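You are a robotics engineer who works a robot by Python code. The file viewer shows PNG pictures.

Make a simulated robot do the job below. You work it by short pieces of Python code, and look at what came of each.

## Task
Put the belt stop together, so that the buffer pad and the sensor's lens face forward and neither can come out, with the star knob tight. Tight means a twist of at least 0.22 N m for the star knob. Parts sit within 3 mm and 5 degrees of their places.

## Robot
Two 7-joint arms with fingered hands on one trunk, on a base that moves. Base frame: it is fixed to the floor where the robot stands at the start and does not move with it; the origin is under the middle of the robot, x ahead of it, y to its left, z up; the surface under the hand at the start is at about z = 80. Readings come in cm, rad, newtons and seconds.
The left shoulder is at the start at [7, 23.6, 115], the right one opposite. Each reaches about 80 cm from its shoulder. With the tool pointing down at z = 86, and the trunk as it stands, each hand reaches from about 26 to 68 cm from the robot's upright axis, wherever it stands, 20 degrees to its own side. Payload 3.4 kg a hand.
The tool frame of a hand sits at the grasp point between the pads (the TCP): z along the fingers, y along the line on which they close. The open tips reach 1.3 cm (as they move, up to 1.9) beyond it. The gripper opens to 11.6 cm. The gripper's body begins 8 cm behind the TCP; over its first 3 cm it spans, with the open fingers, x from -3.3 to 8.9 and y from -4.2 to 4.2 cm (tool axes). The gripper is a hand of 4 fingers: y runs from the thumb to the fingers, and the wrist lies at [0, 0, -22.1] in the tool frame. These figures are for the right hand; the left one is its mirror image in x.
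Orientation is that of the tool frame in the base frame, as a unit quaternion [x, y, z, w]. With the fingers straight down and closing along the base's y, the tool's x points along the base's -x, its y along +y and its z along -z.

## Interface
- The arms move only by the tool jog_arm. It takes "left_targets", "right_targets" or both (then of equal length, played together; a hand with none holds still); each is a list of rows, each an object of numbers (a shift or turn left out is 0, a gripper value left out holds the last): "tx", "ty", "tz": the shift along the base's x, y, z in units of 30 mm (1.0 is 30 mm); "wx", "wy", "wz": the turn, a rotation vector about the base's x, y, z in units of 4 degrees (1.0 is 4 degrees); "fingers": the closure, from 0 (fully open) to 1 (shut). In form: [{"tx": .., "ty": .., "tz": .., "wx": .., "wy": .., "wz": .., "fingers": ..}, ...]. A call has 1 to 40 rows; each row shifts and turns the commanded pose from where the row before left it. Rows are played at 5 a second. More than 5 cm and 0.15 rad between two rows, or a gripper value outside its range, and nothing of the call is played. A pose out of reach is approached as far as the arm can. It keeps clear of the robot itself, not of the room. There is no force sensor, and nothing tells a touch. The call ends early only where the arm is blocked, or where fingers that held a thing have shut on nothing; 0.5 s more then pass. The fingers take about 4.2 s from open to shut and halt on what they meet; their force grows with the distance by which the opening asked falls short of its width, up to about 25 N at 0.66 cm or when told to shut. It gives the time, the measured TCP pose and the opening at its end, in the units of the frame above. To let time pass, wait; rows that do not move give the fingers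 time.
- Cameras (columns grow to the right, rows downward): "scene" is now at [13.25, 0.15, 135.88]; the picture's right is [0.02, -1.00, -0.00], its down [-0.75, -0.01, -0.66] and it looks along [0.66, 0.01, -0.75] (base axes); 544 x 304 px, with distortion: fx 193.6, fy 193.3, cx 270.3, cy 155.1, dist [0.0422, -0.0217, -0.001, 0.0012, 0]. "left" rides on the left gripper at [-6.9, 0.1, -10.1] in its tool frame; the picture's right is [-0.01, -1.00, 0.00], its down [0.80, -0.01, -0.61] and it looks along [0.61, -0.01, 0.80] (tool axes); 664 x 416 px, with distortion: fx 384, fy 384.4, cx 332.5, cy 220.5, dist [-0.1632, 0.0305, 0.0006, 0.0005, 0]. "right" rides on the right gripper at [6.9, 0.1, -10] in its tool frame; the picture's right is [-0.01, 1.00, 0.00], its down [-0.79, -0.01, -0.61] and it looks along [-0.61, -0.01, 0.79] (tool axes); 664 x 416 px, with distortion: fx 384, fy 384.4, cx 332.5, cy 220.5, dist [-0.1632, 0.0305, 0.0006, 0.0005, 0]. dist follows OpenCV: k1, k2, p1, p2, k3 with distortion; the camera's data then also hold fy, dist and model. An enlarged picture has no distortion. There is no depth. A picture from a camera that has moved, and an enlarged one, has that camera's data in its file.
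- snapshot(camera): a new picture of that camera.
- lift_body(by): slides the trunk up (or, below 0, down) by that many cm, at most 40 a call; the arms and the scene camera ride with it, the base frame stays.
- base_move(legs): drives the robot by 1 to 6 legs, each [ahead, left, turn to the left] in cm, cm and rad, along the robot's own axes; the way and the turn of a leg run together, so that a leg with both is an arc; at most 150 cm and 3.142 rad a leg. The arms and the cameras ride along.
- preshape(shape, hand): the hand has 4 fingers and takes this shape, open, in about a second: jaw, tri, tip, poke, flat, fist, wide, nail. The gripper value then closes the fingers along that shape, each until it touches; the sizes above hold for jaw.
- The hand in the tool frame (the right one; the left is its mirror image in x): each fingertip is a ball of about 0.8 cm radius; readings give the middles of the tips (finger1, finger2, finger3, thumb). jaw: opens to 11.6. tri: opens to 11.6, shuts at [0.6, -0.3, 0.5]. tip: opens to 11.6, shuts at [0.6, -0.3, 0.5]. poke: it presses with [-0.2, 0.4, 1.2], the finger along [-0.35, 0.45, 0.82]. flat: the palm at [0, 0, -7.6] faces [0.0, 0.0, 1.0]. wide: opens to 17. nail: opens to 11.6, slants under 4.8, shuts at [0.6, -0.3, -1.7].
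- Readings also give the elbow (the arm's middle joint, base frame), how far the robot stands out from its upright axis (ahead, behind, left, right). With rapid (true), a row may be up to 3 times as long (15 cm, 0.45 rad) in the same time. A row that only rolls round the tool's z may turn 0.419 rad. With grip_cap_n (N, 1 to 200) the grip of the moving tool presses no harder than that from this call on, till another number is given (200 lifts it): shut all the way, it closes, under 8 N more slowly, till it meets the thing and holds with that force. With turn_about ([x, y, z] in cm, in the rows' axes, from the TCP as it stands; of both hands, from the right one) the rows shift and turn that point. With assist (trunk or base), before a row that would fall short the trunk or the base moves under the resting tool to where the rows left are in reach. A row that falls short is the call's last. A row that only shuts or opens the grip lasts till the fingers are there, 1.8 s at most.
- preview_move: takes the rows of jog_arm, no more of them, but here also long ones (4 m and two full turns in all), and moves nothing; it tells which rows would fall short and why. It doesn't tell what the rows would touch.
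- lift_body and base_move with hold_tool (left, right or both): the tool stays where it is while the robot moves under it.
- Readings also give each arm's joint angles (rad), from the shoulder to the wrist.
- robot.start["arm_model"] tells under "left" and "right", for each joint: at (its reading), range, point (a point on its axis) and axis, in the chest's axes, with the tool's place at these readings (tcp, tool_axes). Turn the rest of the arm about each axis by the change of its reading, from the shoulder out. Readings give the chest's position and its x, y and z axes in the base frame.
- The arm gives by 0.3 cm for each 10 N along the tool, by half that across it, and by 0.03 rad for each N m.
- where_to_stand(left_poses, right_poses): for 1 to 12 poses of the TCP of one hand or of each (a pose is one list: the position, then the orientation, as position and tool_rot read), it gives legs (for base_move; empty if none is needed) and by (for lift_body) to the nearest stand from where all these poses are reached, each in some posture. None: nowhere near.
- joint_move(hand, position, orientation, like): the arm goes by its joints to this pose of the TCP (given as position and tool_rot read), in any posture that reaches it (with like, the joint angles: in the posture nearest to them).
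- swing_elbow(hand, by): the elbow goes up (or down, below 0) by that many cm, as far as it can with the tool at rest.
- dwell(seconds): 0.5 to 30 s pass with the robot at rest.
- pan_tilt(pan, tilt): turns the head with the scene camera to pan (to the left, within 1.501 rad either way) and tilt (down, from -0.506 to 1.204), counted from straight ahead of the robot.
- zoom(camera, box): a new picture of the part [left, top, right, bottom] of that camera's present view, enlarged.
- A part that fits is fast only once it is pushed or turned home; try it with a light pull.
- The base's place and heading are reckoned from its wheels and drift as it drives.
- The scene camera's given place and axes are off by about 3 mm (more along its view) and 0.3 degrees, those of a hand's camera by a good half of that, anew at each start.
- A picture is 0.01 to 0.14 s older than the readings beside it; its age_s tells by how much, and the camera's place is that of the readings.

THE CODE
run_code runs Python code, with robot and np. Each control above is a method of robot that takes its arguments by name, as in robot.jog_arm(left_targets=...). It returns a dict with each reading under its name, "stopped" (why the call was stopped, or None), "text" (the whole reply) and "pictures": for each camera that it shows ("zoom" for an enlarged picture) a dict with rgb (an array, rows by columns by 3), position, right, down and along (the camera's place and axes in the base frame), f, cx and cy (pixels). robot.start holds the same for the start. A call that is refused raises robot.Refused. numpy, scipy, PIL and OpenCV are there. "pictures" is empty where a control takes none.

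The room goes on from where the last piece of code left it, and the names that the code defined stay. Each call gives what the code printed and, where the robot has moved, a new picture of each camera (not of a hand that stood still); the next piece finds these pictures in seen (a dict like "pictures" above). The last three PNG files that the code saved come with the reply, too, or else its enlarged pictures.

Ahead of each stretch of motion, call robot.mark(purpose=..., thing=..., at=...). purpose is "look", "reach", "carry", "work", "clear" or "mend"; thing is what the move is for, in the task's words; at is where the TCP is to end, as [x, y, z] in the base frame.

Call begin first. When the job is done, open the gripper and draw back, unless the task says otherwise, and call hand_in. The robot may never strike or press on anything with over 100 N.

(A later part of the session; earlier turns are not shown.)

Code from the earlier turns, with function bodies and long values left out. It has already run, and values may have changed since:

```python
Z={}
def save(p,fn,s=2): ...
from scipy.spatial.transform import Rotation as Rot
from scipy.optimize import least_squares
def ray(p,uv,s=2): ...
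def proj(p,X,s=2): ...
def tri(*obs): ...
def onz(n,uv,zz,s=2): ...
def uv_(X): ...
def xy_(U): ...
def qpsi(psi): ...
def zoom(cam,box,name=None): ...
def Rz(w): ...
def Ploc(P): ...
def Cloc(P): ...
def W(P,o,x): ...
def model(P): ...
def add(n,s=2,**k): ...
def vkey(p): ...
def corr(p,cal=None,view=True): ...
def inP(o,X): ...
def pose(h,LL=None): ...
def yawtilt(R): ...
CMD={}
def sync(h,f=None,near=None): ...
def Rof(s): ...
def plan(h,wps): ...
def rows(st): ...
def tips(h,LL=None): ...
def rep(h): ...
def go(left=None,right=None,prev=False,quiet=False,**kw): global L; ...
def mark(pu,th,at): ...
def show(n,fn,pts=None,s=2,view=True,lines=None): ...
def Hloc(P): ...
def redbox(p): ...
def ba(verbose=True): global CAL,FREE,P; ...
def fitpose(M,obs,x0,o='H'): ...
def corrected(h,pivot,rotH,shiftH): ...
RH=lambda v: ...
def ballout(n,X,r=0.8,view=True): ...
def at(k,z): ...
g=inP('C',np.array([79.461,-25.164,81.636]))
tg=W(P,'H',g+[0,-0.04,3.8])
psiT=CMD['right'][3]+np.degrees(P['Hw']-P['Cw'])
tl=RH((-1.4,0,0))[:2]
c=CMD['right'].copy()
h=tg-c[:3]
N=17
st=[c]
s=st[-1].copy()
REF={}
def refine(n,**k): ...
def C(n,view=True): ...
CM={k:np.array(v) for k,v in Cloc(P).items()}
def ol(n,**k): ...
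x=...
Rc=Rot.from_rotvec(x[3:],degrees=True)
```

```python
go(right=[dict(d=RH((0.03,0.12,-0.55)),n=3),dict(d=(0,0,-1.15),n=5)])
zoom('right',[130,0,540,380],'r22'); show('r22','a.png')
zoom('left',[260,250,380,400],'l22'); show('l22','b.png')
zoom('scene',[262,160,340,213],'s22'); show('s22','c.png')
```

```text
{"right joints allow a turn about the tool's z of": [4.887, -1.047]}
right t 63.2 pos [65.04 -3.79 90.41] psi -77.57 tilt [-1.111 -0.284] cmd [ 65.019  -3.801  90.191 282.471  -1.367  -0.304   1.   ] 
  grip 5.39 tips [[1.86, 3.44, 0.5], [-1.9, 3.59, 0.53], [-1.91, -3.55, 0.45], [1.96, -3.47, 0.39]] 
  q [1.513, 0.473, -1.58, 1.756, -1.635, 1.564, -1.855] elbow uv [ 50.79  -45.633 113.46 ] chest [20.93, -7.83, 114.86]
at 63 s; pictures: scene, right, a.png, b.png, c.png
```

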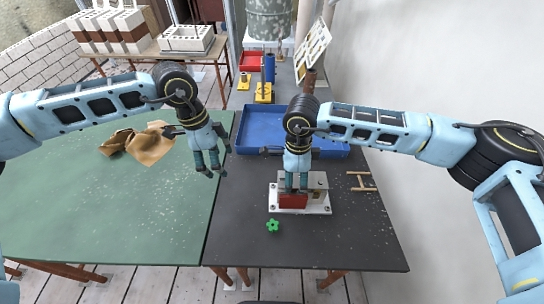

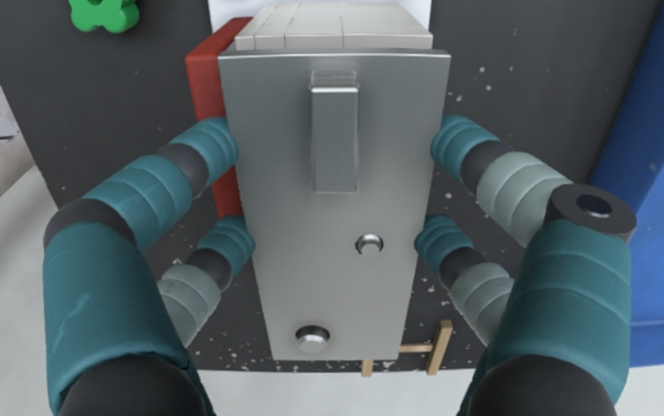

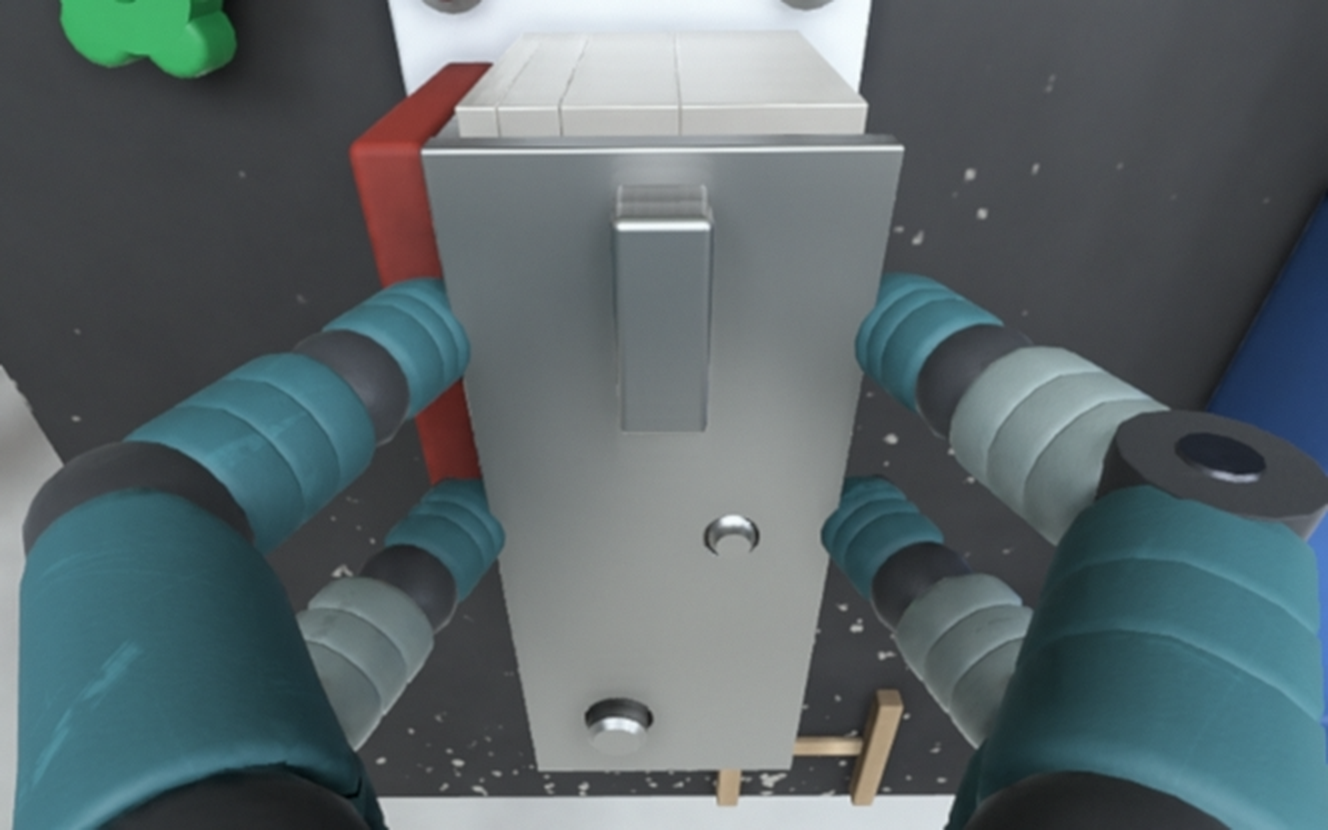

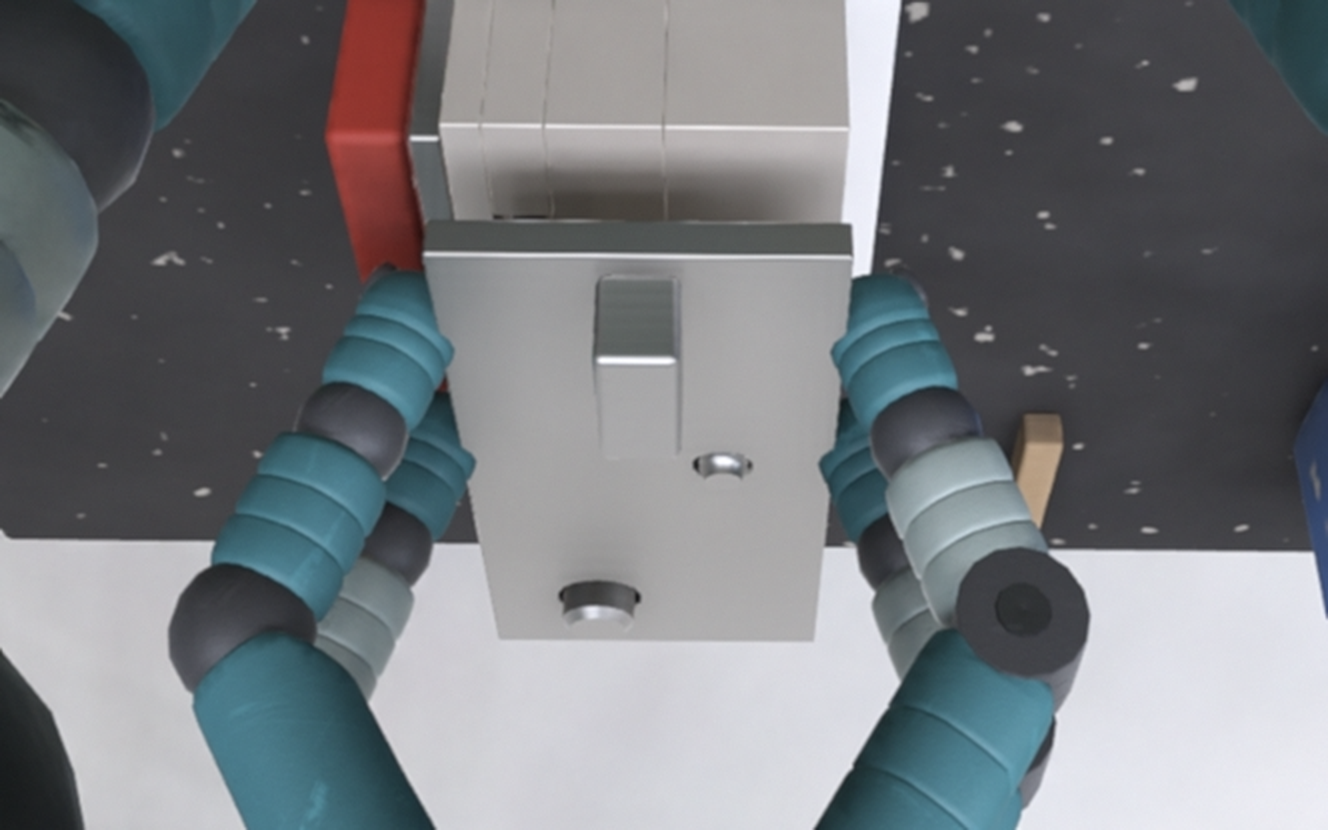

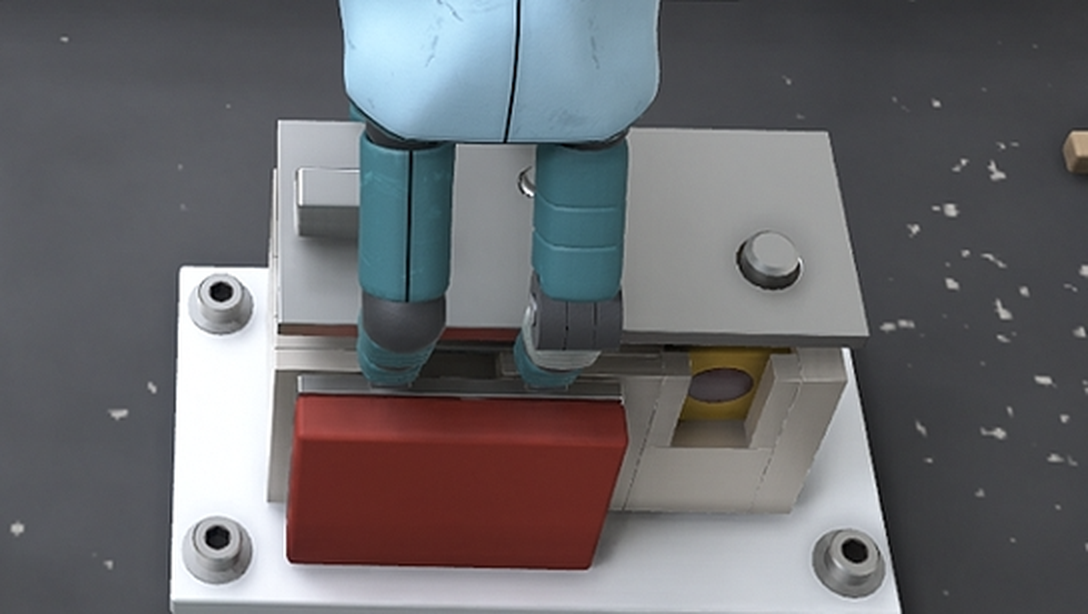

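```python
go(right=[dict(d=(0,0,-1.32),n=4)])
mark('clear','cover plate',CMD['right'][:3]+[0,0,4])
go(right=[dict(f=0.38)])
zoom('left',[260,230,380,380],'l23'); show('l23','a.png')
zoom('scene',[262,160,340,213],'s23'); show('s23','b.png')
K=FREE['knob']; print(K)
def kp(n,l,dz=0): return np.array([(onz(C(n),uv,K[2]-dz)-K)[:2] for uv in l])
print('core',np.linalg.norm(kp('r8k',[(480,575),(515,608),(730,679),(760,672),(640,342),(740,360),(875,520)]),axis=1))
print('hole',np.linalg.norm(kp('r8k',[(595,508),(735,527),(655,460),(678,572)]),axis=1))
lp=np.r_[kp('r8k',[(361,455),(375,510),(420,547),(517,640),(560,705),(630,722),(700,685),(790,678),(860,691),(925,655)],0.08),kp('s8k',[(470,195),(487,160),(522,147),(555,162),(630,203),(668,218),(685,255),(380,280),(400,242),(430,231)],0.08)]
def lres(x):
    a=x[0]+np.arange(5)*2*np.pi/5; c=x[1]*np.c_[np.cos(a),np.sin(a)]
    return np.linalg.norm(lp[:,None]-c,axis=2).min(1)-x[2]
so=least_squares(lres,[0.35,1.3,0.6]); LOBE=so.x; print(np.degrees(so.x[0]),so.x,np.abs(so.fun).max())
for hh in (1.2,1.4,1.6,1.8): print(hh,np.linalg.norm(kp('r8k',[(637,139)],hh),axis=1),np.linalg.norm(kp('s_knob',[(513,459)],hh),axis=1))
print('hub',np.linalg.norm(kp('r_knob',[(359,440)],K[2]-80.03),axis=1))
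zoom('left',[175,175,235,230],'l23k'); show('l23k','c.png')
```

```text
{"right joints allow a turn about the tool's z of": [4.887, -1.047]}
right t 64.3 pos [64.93 -3.92 89.19] psi -77.50 tilt [-0.984  0.055] cmd [ 65.019  -3.801  88.871 282.471  -1.367  -0.304   1.   ] 
  grip 5.39 tips [[1.86, 3.44, 0.5], [-1.9, 3.59, 0.53], [-1.91, -3.55, 0.45], [1.76, -3.48, 0.39]] 
  q [1.496, 0.471, -1.59, 1.749, -1.651, 1.546, -1.862] elbow uv [ 50.631 -45.658 112.87 ] chest [20.79, -7.86, 114.95]
{"right joints allow a turn about the tool's z of": [4.887, -1.047]}
right t 66.0 pos [64.89 -3.77 89.02] psi -77.41 tilt [-1.218 -0.053] cmd [ 65.019  -3.801  88.871 282.471  -1.367  -0.304   0.38 ] 
  grip 6.25 tips [[1.88, 3.49, 0.43], [-1.96, 3.63, 0.4], [-1.9, -4.22, 0.54], [1.82, -4.26, 0.37]] 
  q [1.494, 0.469, -1.595, 1.747, -1.653, 1.546, -1.862] elbow uv [ 50.774 -46.162 112.82 ] chest [20.81, -7.89, 114.86]
[53.708 -0.503 82.622]
core [1.317 1.288 1.317 1.307 1.288 1.327 1.298]
hole [0.423 0.431 0.428 0.434]
21.737761101408317 [0.379 1.275 0.594] 0.02985300539569491
1.2 [1.996] [2.067]
1.4 [1.891] [1.928]
1.6 [1.789] [1.789]
1.8 [1.692] [1.651]
hub [0.911]
at 66 s; pictures: scene, right, a.png, b.png, c.png
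```

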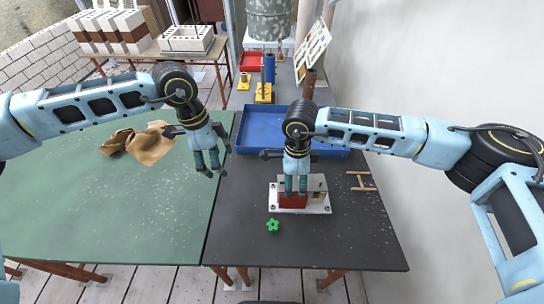

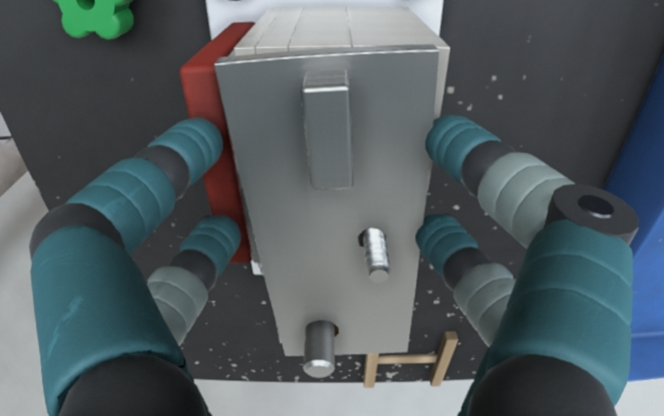

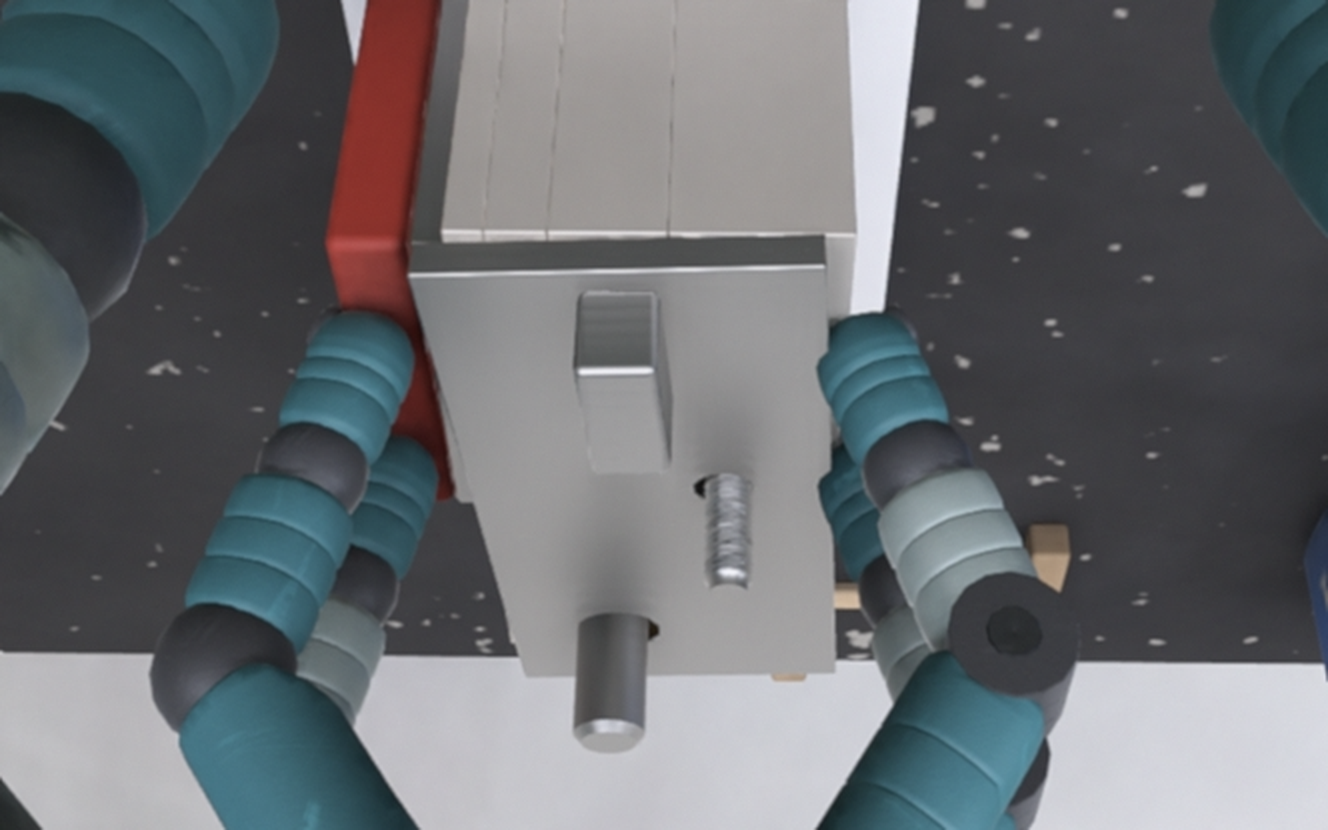

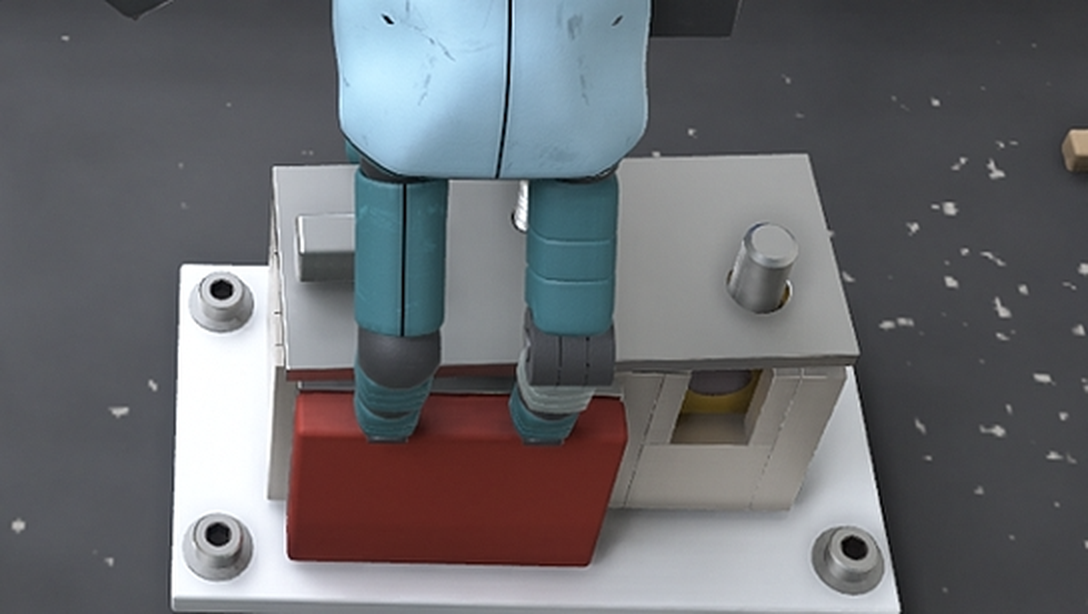

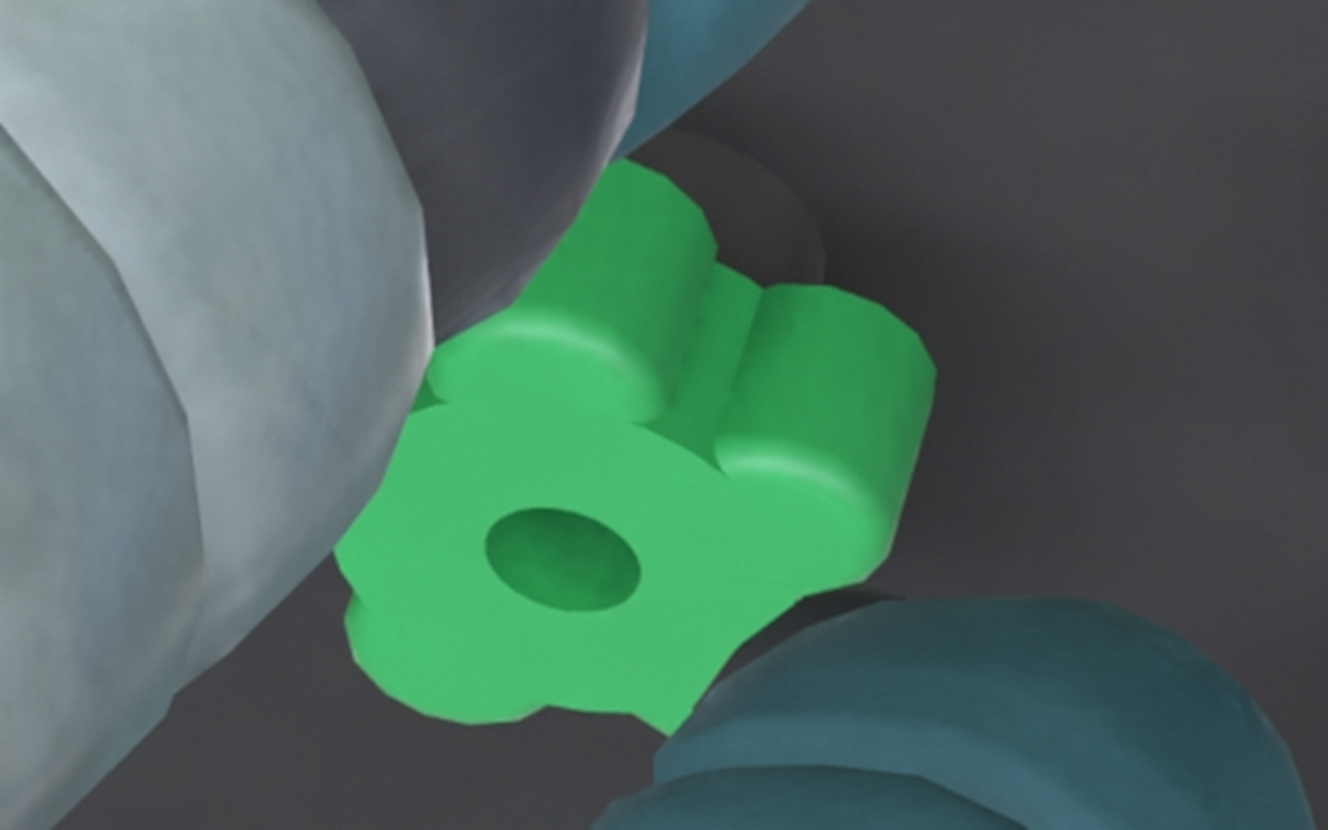

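```python
mark('mend','cover plate',CMD['right'][:3]+[0,0,0.3])
go(right=[dict(d=(0,0,0.3)),dict(n=1)])
zoom('left',[260,230,380,380],'l24'); show('l24','a.png')
zoom('right',[130,0,540,380],'r24'); show('r24','b.png')
```

```text
{"right joints allow a turn about the tool's z of": [4.887, -1.047]}
right t 67.0 pos [65.02 -3.71 89.2 ] psi -77.66 tilt [-1.271 -0.3  ] cmd [ 65.019  -3.801  89.171 282.471  -1.367  -0.304   0.38 ] 
  grip 6.75 tips [[1.93, 4.07, 0.61], [-1.96, 4.07, 0.53], [-1.9, -4.22, 0.54], [1.8, -4.34, 0.35]] 
  q [1.497, 0.468, -1.592, 1.749, -1.653, 1.55, -1.857] elbow uv [ 51.087 -45.956 112.88 ] chest [20.94, -7.83, 115.01]
at 67 s; pictures: scene, right, a.png, b.png
```

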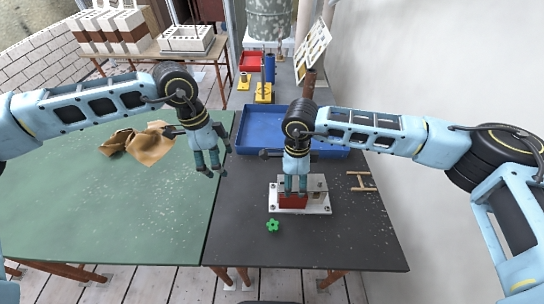

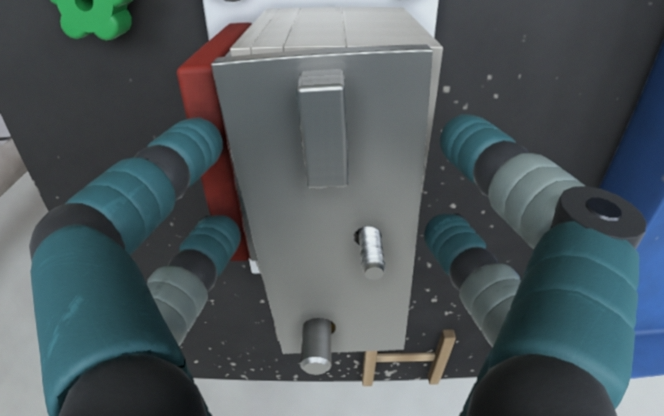

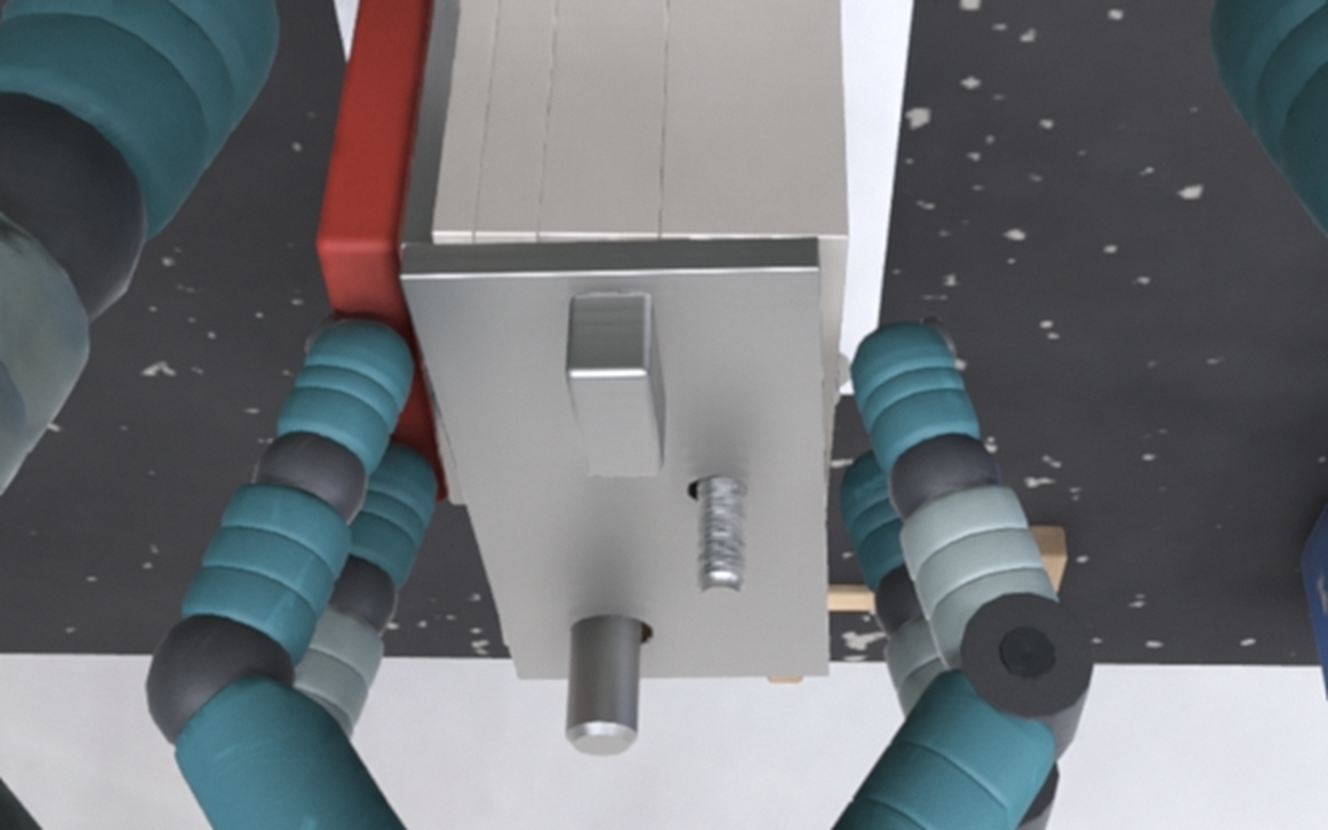

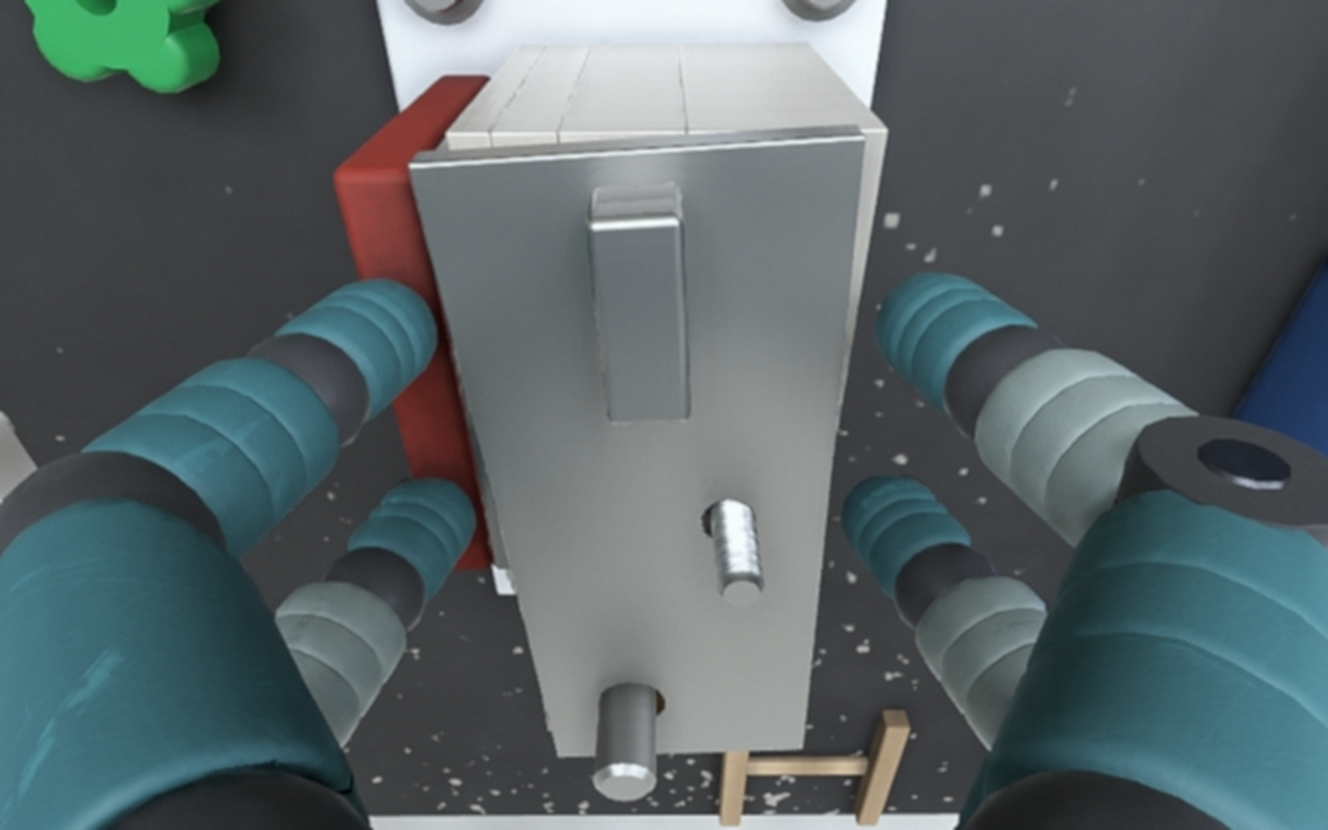

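```python
refine('r24',TFL=(447,133),TBL=(887,130),BFL=(522,46),BBL=(807,42),stud=(740,591))
refine('l24',TFL=(433,232),TBL=(848,237),mL=(660,234),stud=(720,589))
x=fitpose(CM,ol('r24',covFL=(409,167),covFR=(865,137),covNL=(556,758),covNR=(804,748))+ol('l24',covFL=(401,276),covFR=(819,268),covNL=(518,679),covNR=(829,675)),[0,0,0.5,0,0,3])
Rc=Rot.from_rotvec(x[3:],degrees=True)
for nm,a,b in(('thumb',(384,333),(361,371)),('f3',(433,522),(390,490))):
    X,e=tri((C('r24'),a),(C('l24'),b)); X=inP('H',X); print(nm,X,e,'edge',x[:3]+Rc.apply([0,X[1],0]))
print(inP('H',tips('right')))
```

```text
r24 max res px 2.681665941010351 [-0.084 -0.426  2.245 -0.567  0.208  0.076]
l24 max res px 2.4667956588002653 [-0.075  2.189 -0.333  0.001 -0.152  0.329]
fit [ 0.305 -0.274  0.63  -0.078  0.224  2.95 ] sd [0.023 0.015 0.023 0.094 0.232 0.104] 
 res [-0.1 -0.8 -0.5  0.2  2.2 -1.3 -2.6 -0.2  0.7  0.4 -0.1 -0.1  1.2  0.7 -0.7  0.5]
thumb [-1.266 11.351  0.763] 0.022 edge [-0.279 11.062  0.615]
f3 [-1.272  7.554  0.738] 0.019 edge [-0.083  7.27   0.62 ]
[[ 7.077 11.495  0.633]
 [ 7.063  7.608  0.802]
 [-1.226  7.696  0.787]
 [-1.334 11.4    0.893]]
at 67 s; pictures: none, as the robot has not moved
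```

```python
mark('mend','cover plate',CMD['right'][:3]+RH((0.5,0,0)))
go(right=[dict(d=RH((0.5,0,0)),n=4)])
zoom('left',[260,230,380,380],'l25'); show('l25','a.png')
zoom('right',[130,0,540,380],'r25'); show('r25','b.png')
```

```text
{"right joints allow a turn about the tool's z of": [4.887, -1.047]}
right t 68.1 pos [65.37 -3.85 89.25] psi -77.66 tilt [-1.271 -0.3  ] cmd [ 65.507  -3.693  89.171 282.471  -1.367  -0.304   0.38 ] 
  grip 7.06 tips [[1.85, 4.37, 0.49], [-1.97, 4.34, 0.55], [-1.85, -4.44, 0.44], [1.91, -4.41, 0.39]] 
  q [1.497, 0.464, -1.592, 1.731, -1.653, 1.548, -1.871] elbow uv [ 51.087 -45.956 112.88 ] chest [20.93, -7.82, 115.01]
at 68 s; pictures: scene, right, a.png, b.png
```

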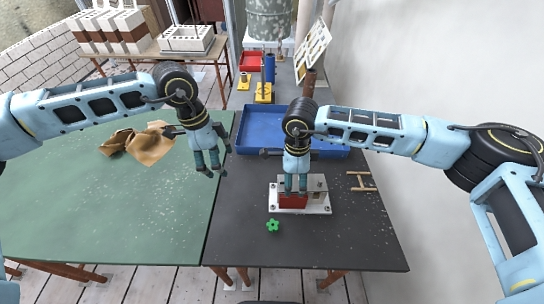

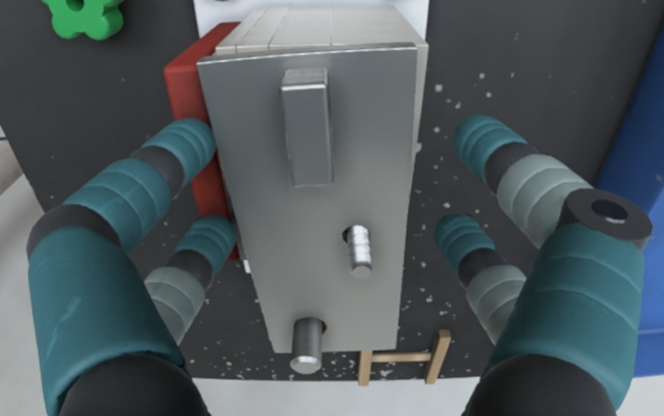

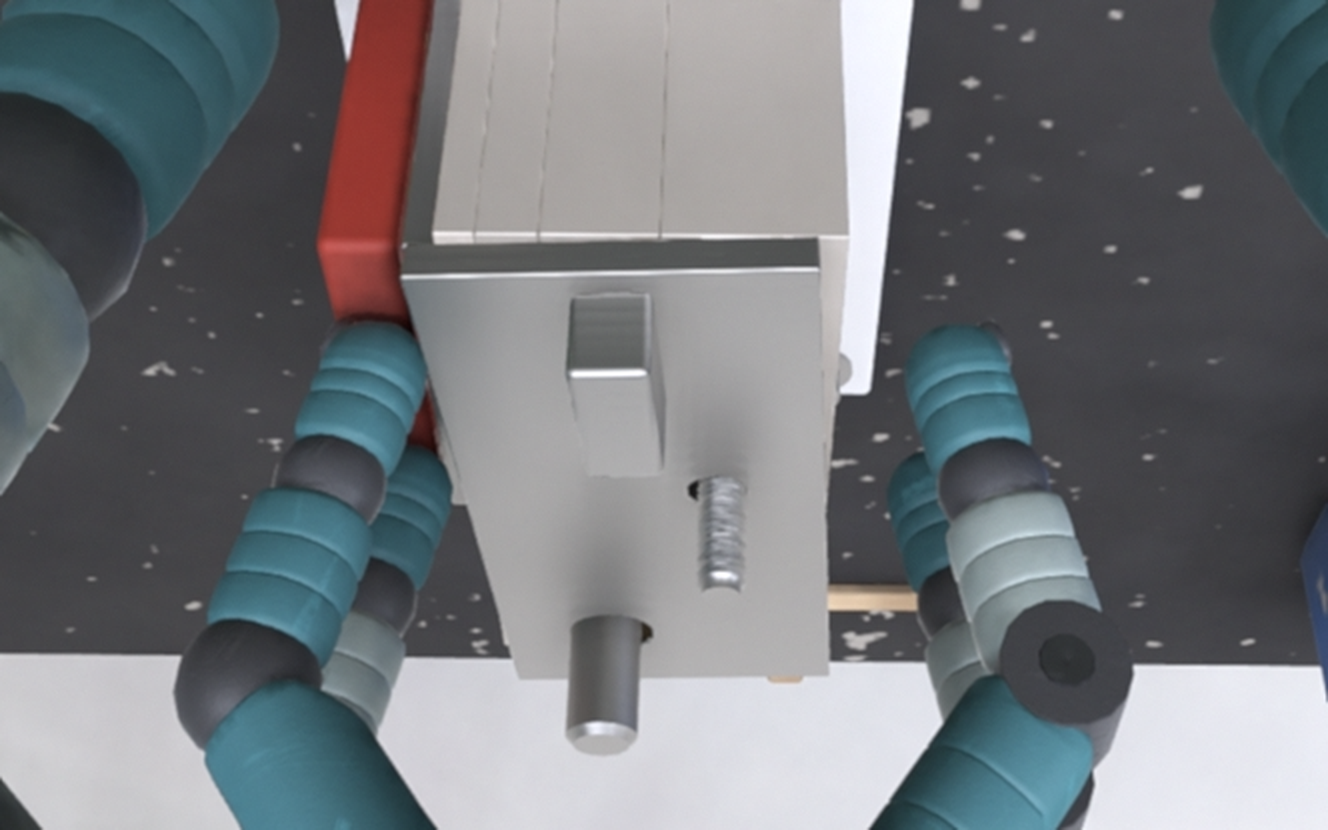

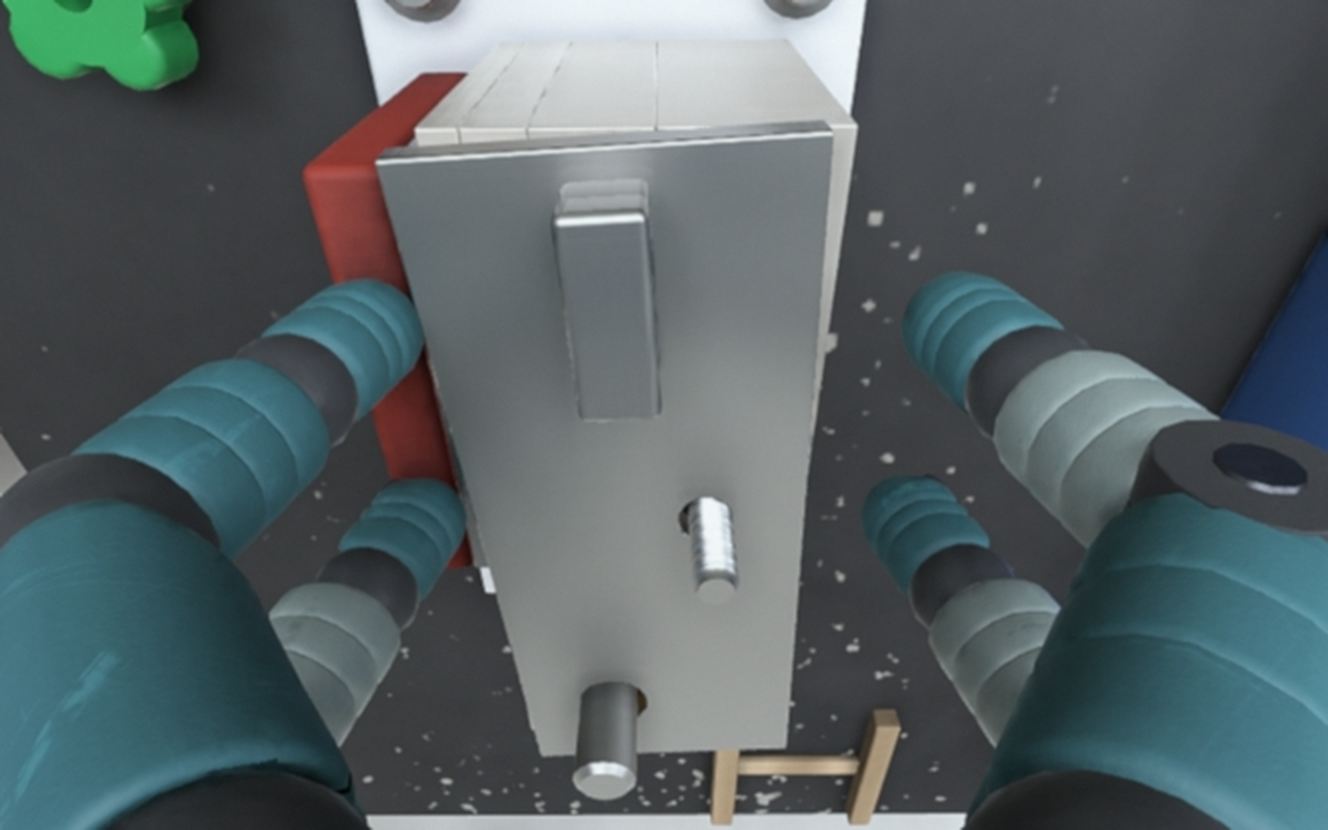

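```python
mark('mend','cover plate',CMD['right'][:3]+RH((0.38,0,0)))
go(right=[dict(d=RH((0.38,0,-0.05)),n=3)])
zoom('left',[260,230,380,380],'l25'); show('l25','a.png')
zoom('right',[130,0,540,380],'r25'); show('r25','b.png')
```

```text
{"right joints allow a turn about the tool's z of": [4.887, -1.047]}
right t 69.2 pos [65.74 -3.51 89.25] psi -77.50 tilt [-1.36 -0.23] cmd [ 65.878  -3.61   89.121 282.471  -1.367  -0.304   0.38 ] 
  grip 7.34 tips [[1.85, 4.37, 0.49], [-1.97, 4.34, 0.55], [-1.85, -4.44, 0.44], [1.73, -4.43, 0.41]] 
  q [1.497, 0.454, -1.59, 1.707, -1.649, 1.55, -1.885] elbow uv [ 51.159 -45.818 112.98 ] chest [20.86, -7.83, 114.91]
at 69 s; pictures: scene, right, a.png, b.png
```

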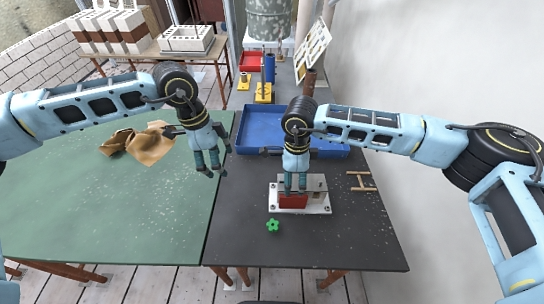

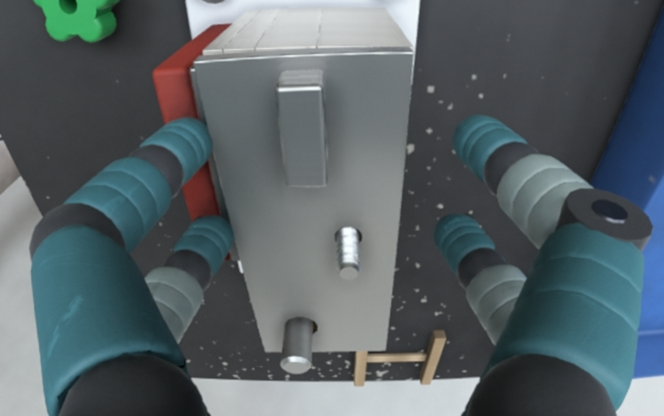

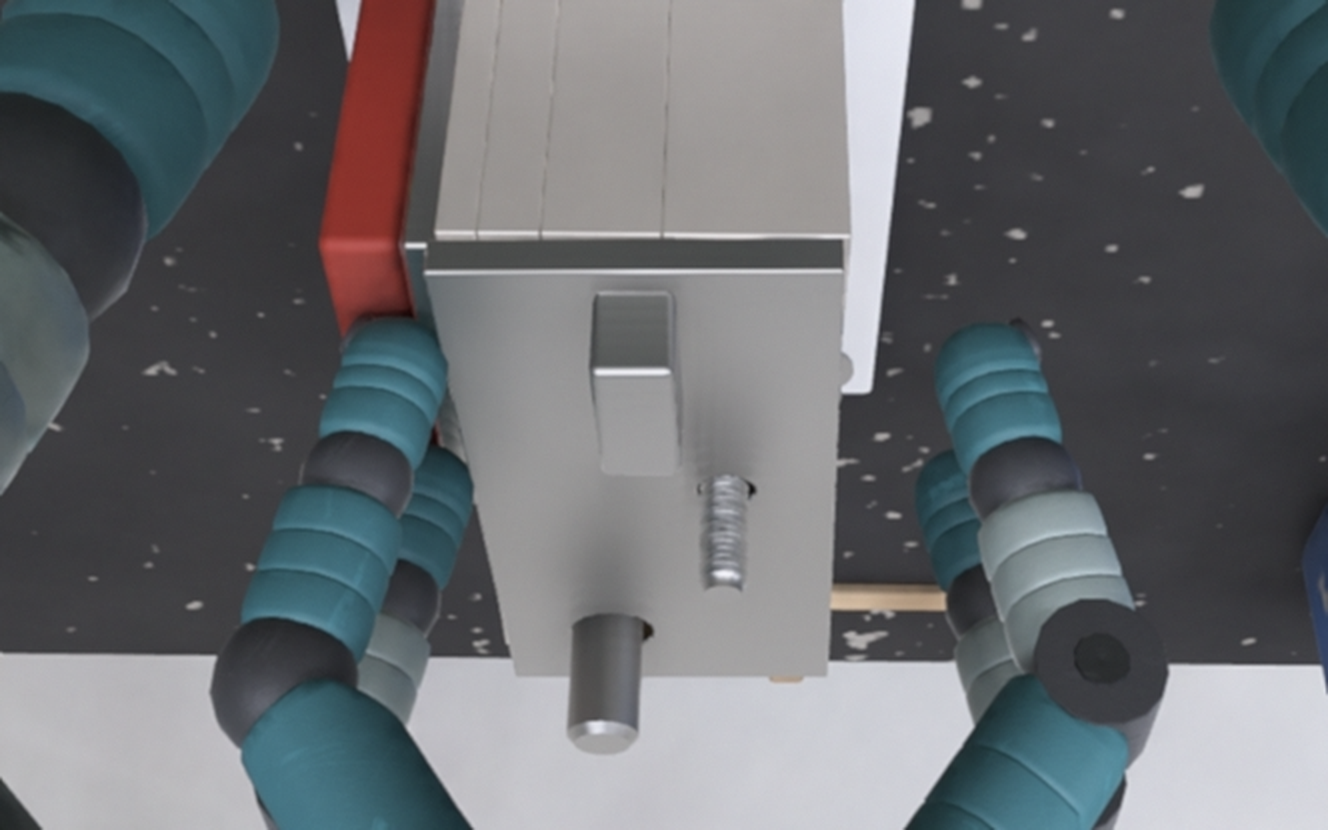

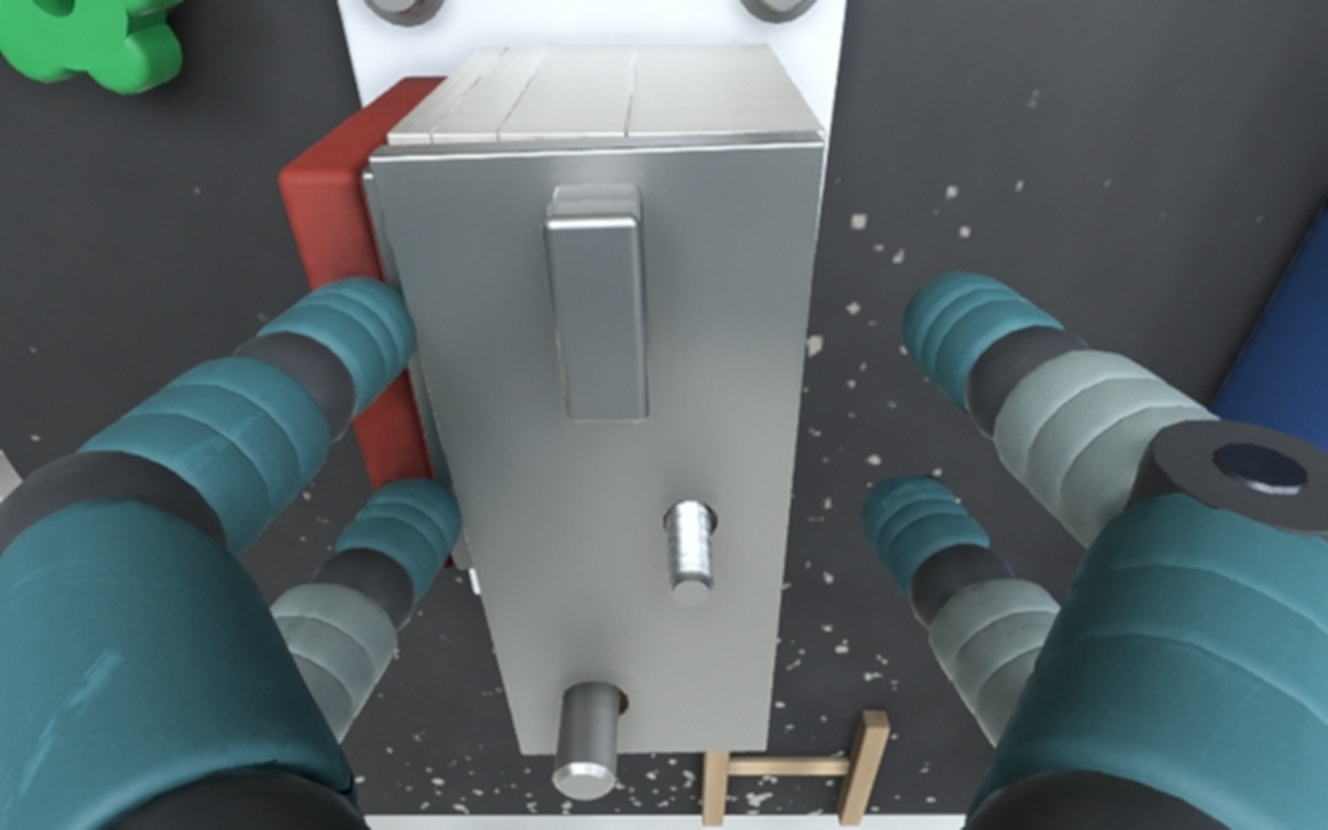

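```python
psiK=np.degrees(LOBE[0])+324
c=CMD['right'][:3].copy(); tg=np.r_[K[:2],86.0]; h=tg-c; h[2]=0
def at(k,z): return np.r_[(c+k*h)[:2],z]
wr=[dict(d=RH((-0.4,0,0.5))),dict(d=RH((-0.5,0,2.5))),dict(p=at(0.3,93),psi=299,tilt=(0,0),f=0.45),dict(p=at(0.85,91.5),psi=324,f=0.55),dict(p=at(0.98,88.5),psi=340,f=0.6),dict(p=tg,psi=psiK,n=2)]
if go(right=wr,prev=True):
    mark('reach','star knob',[K[0],K[1],82.5]); go(right=wr)
    zoom('right',[200,0,470,190],'r26'); show('r26','a.png',pts={'k':K})
    zoom('left',[130,150,300,300],'l26'); show('l26','b.png',pts={'k':K})
    zoom('scene',[240,170,340,250],'s26'); show('s26','c.png',pts={'k':K})
```

```text
11 rows every row is in reach
right fingertips at the last pose, as now bent (base frame): [[52.9, 4.2, 85.5], [56.6, 3.2, 85.5], [54.4, -5.3, 85.5], [50.8, -4.4, 85.5]]
{"right joints allow a turn about the tool's z of": [5.76, -0.349]}
right t 71.9 pos [53.53 -0.41 86.1 ] psi -14.14 tilt [-0.228  0.028] cmd [ 53.708  -0.503  86.    345.738   0.      0.      0.6  ] 
  grip 4.57 tips [[1.94, 3.05, 0.46], [-1.94, 3.19, 0.51], [-1.89, -3.09, 0.53], [1.92, -3.06, 0.53]] 
  q [1.445, 0.347, -1.674, 1.991, -1.738, 1.491, -2.588] elbow uv [ 51.678 -42.604 111.23 ] chest [20.89, -7.8, 114.91]
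at 72 s; pictures: scene, right, a.png, b.png, c.png
```

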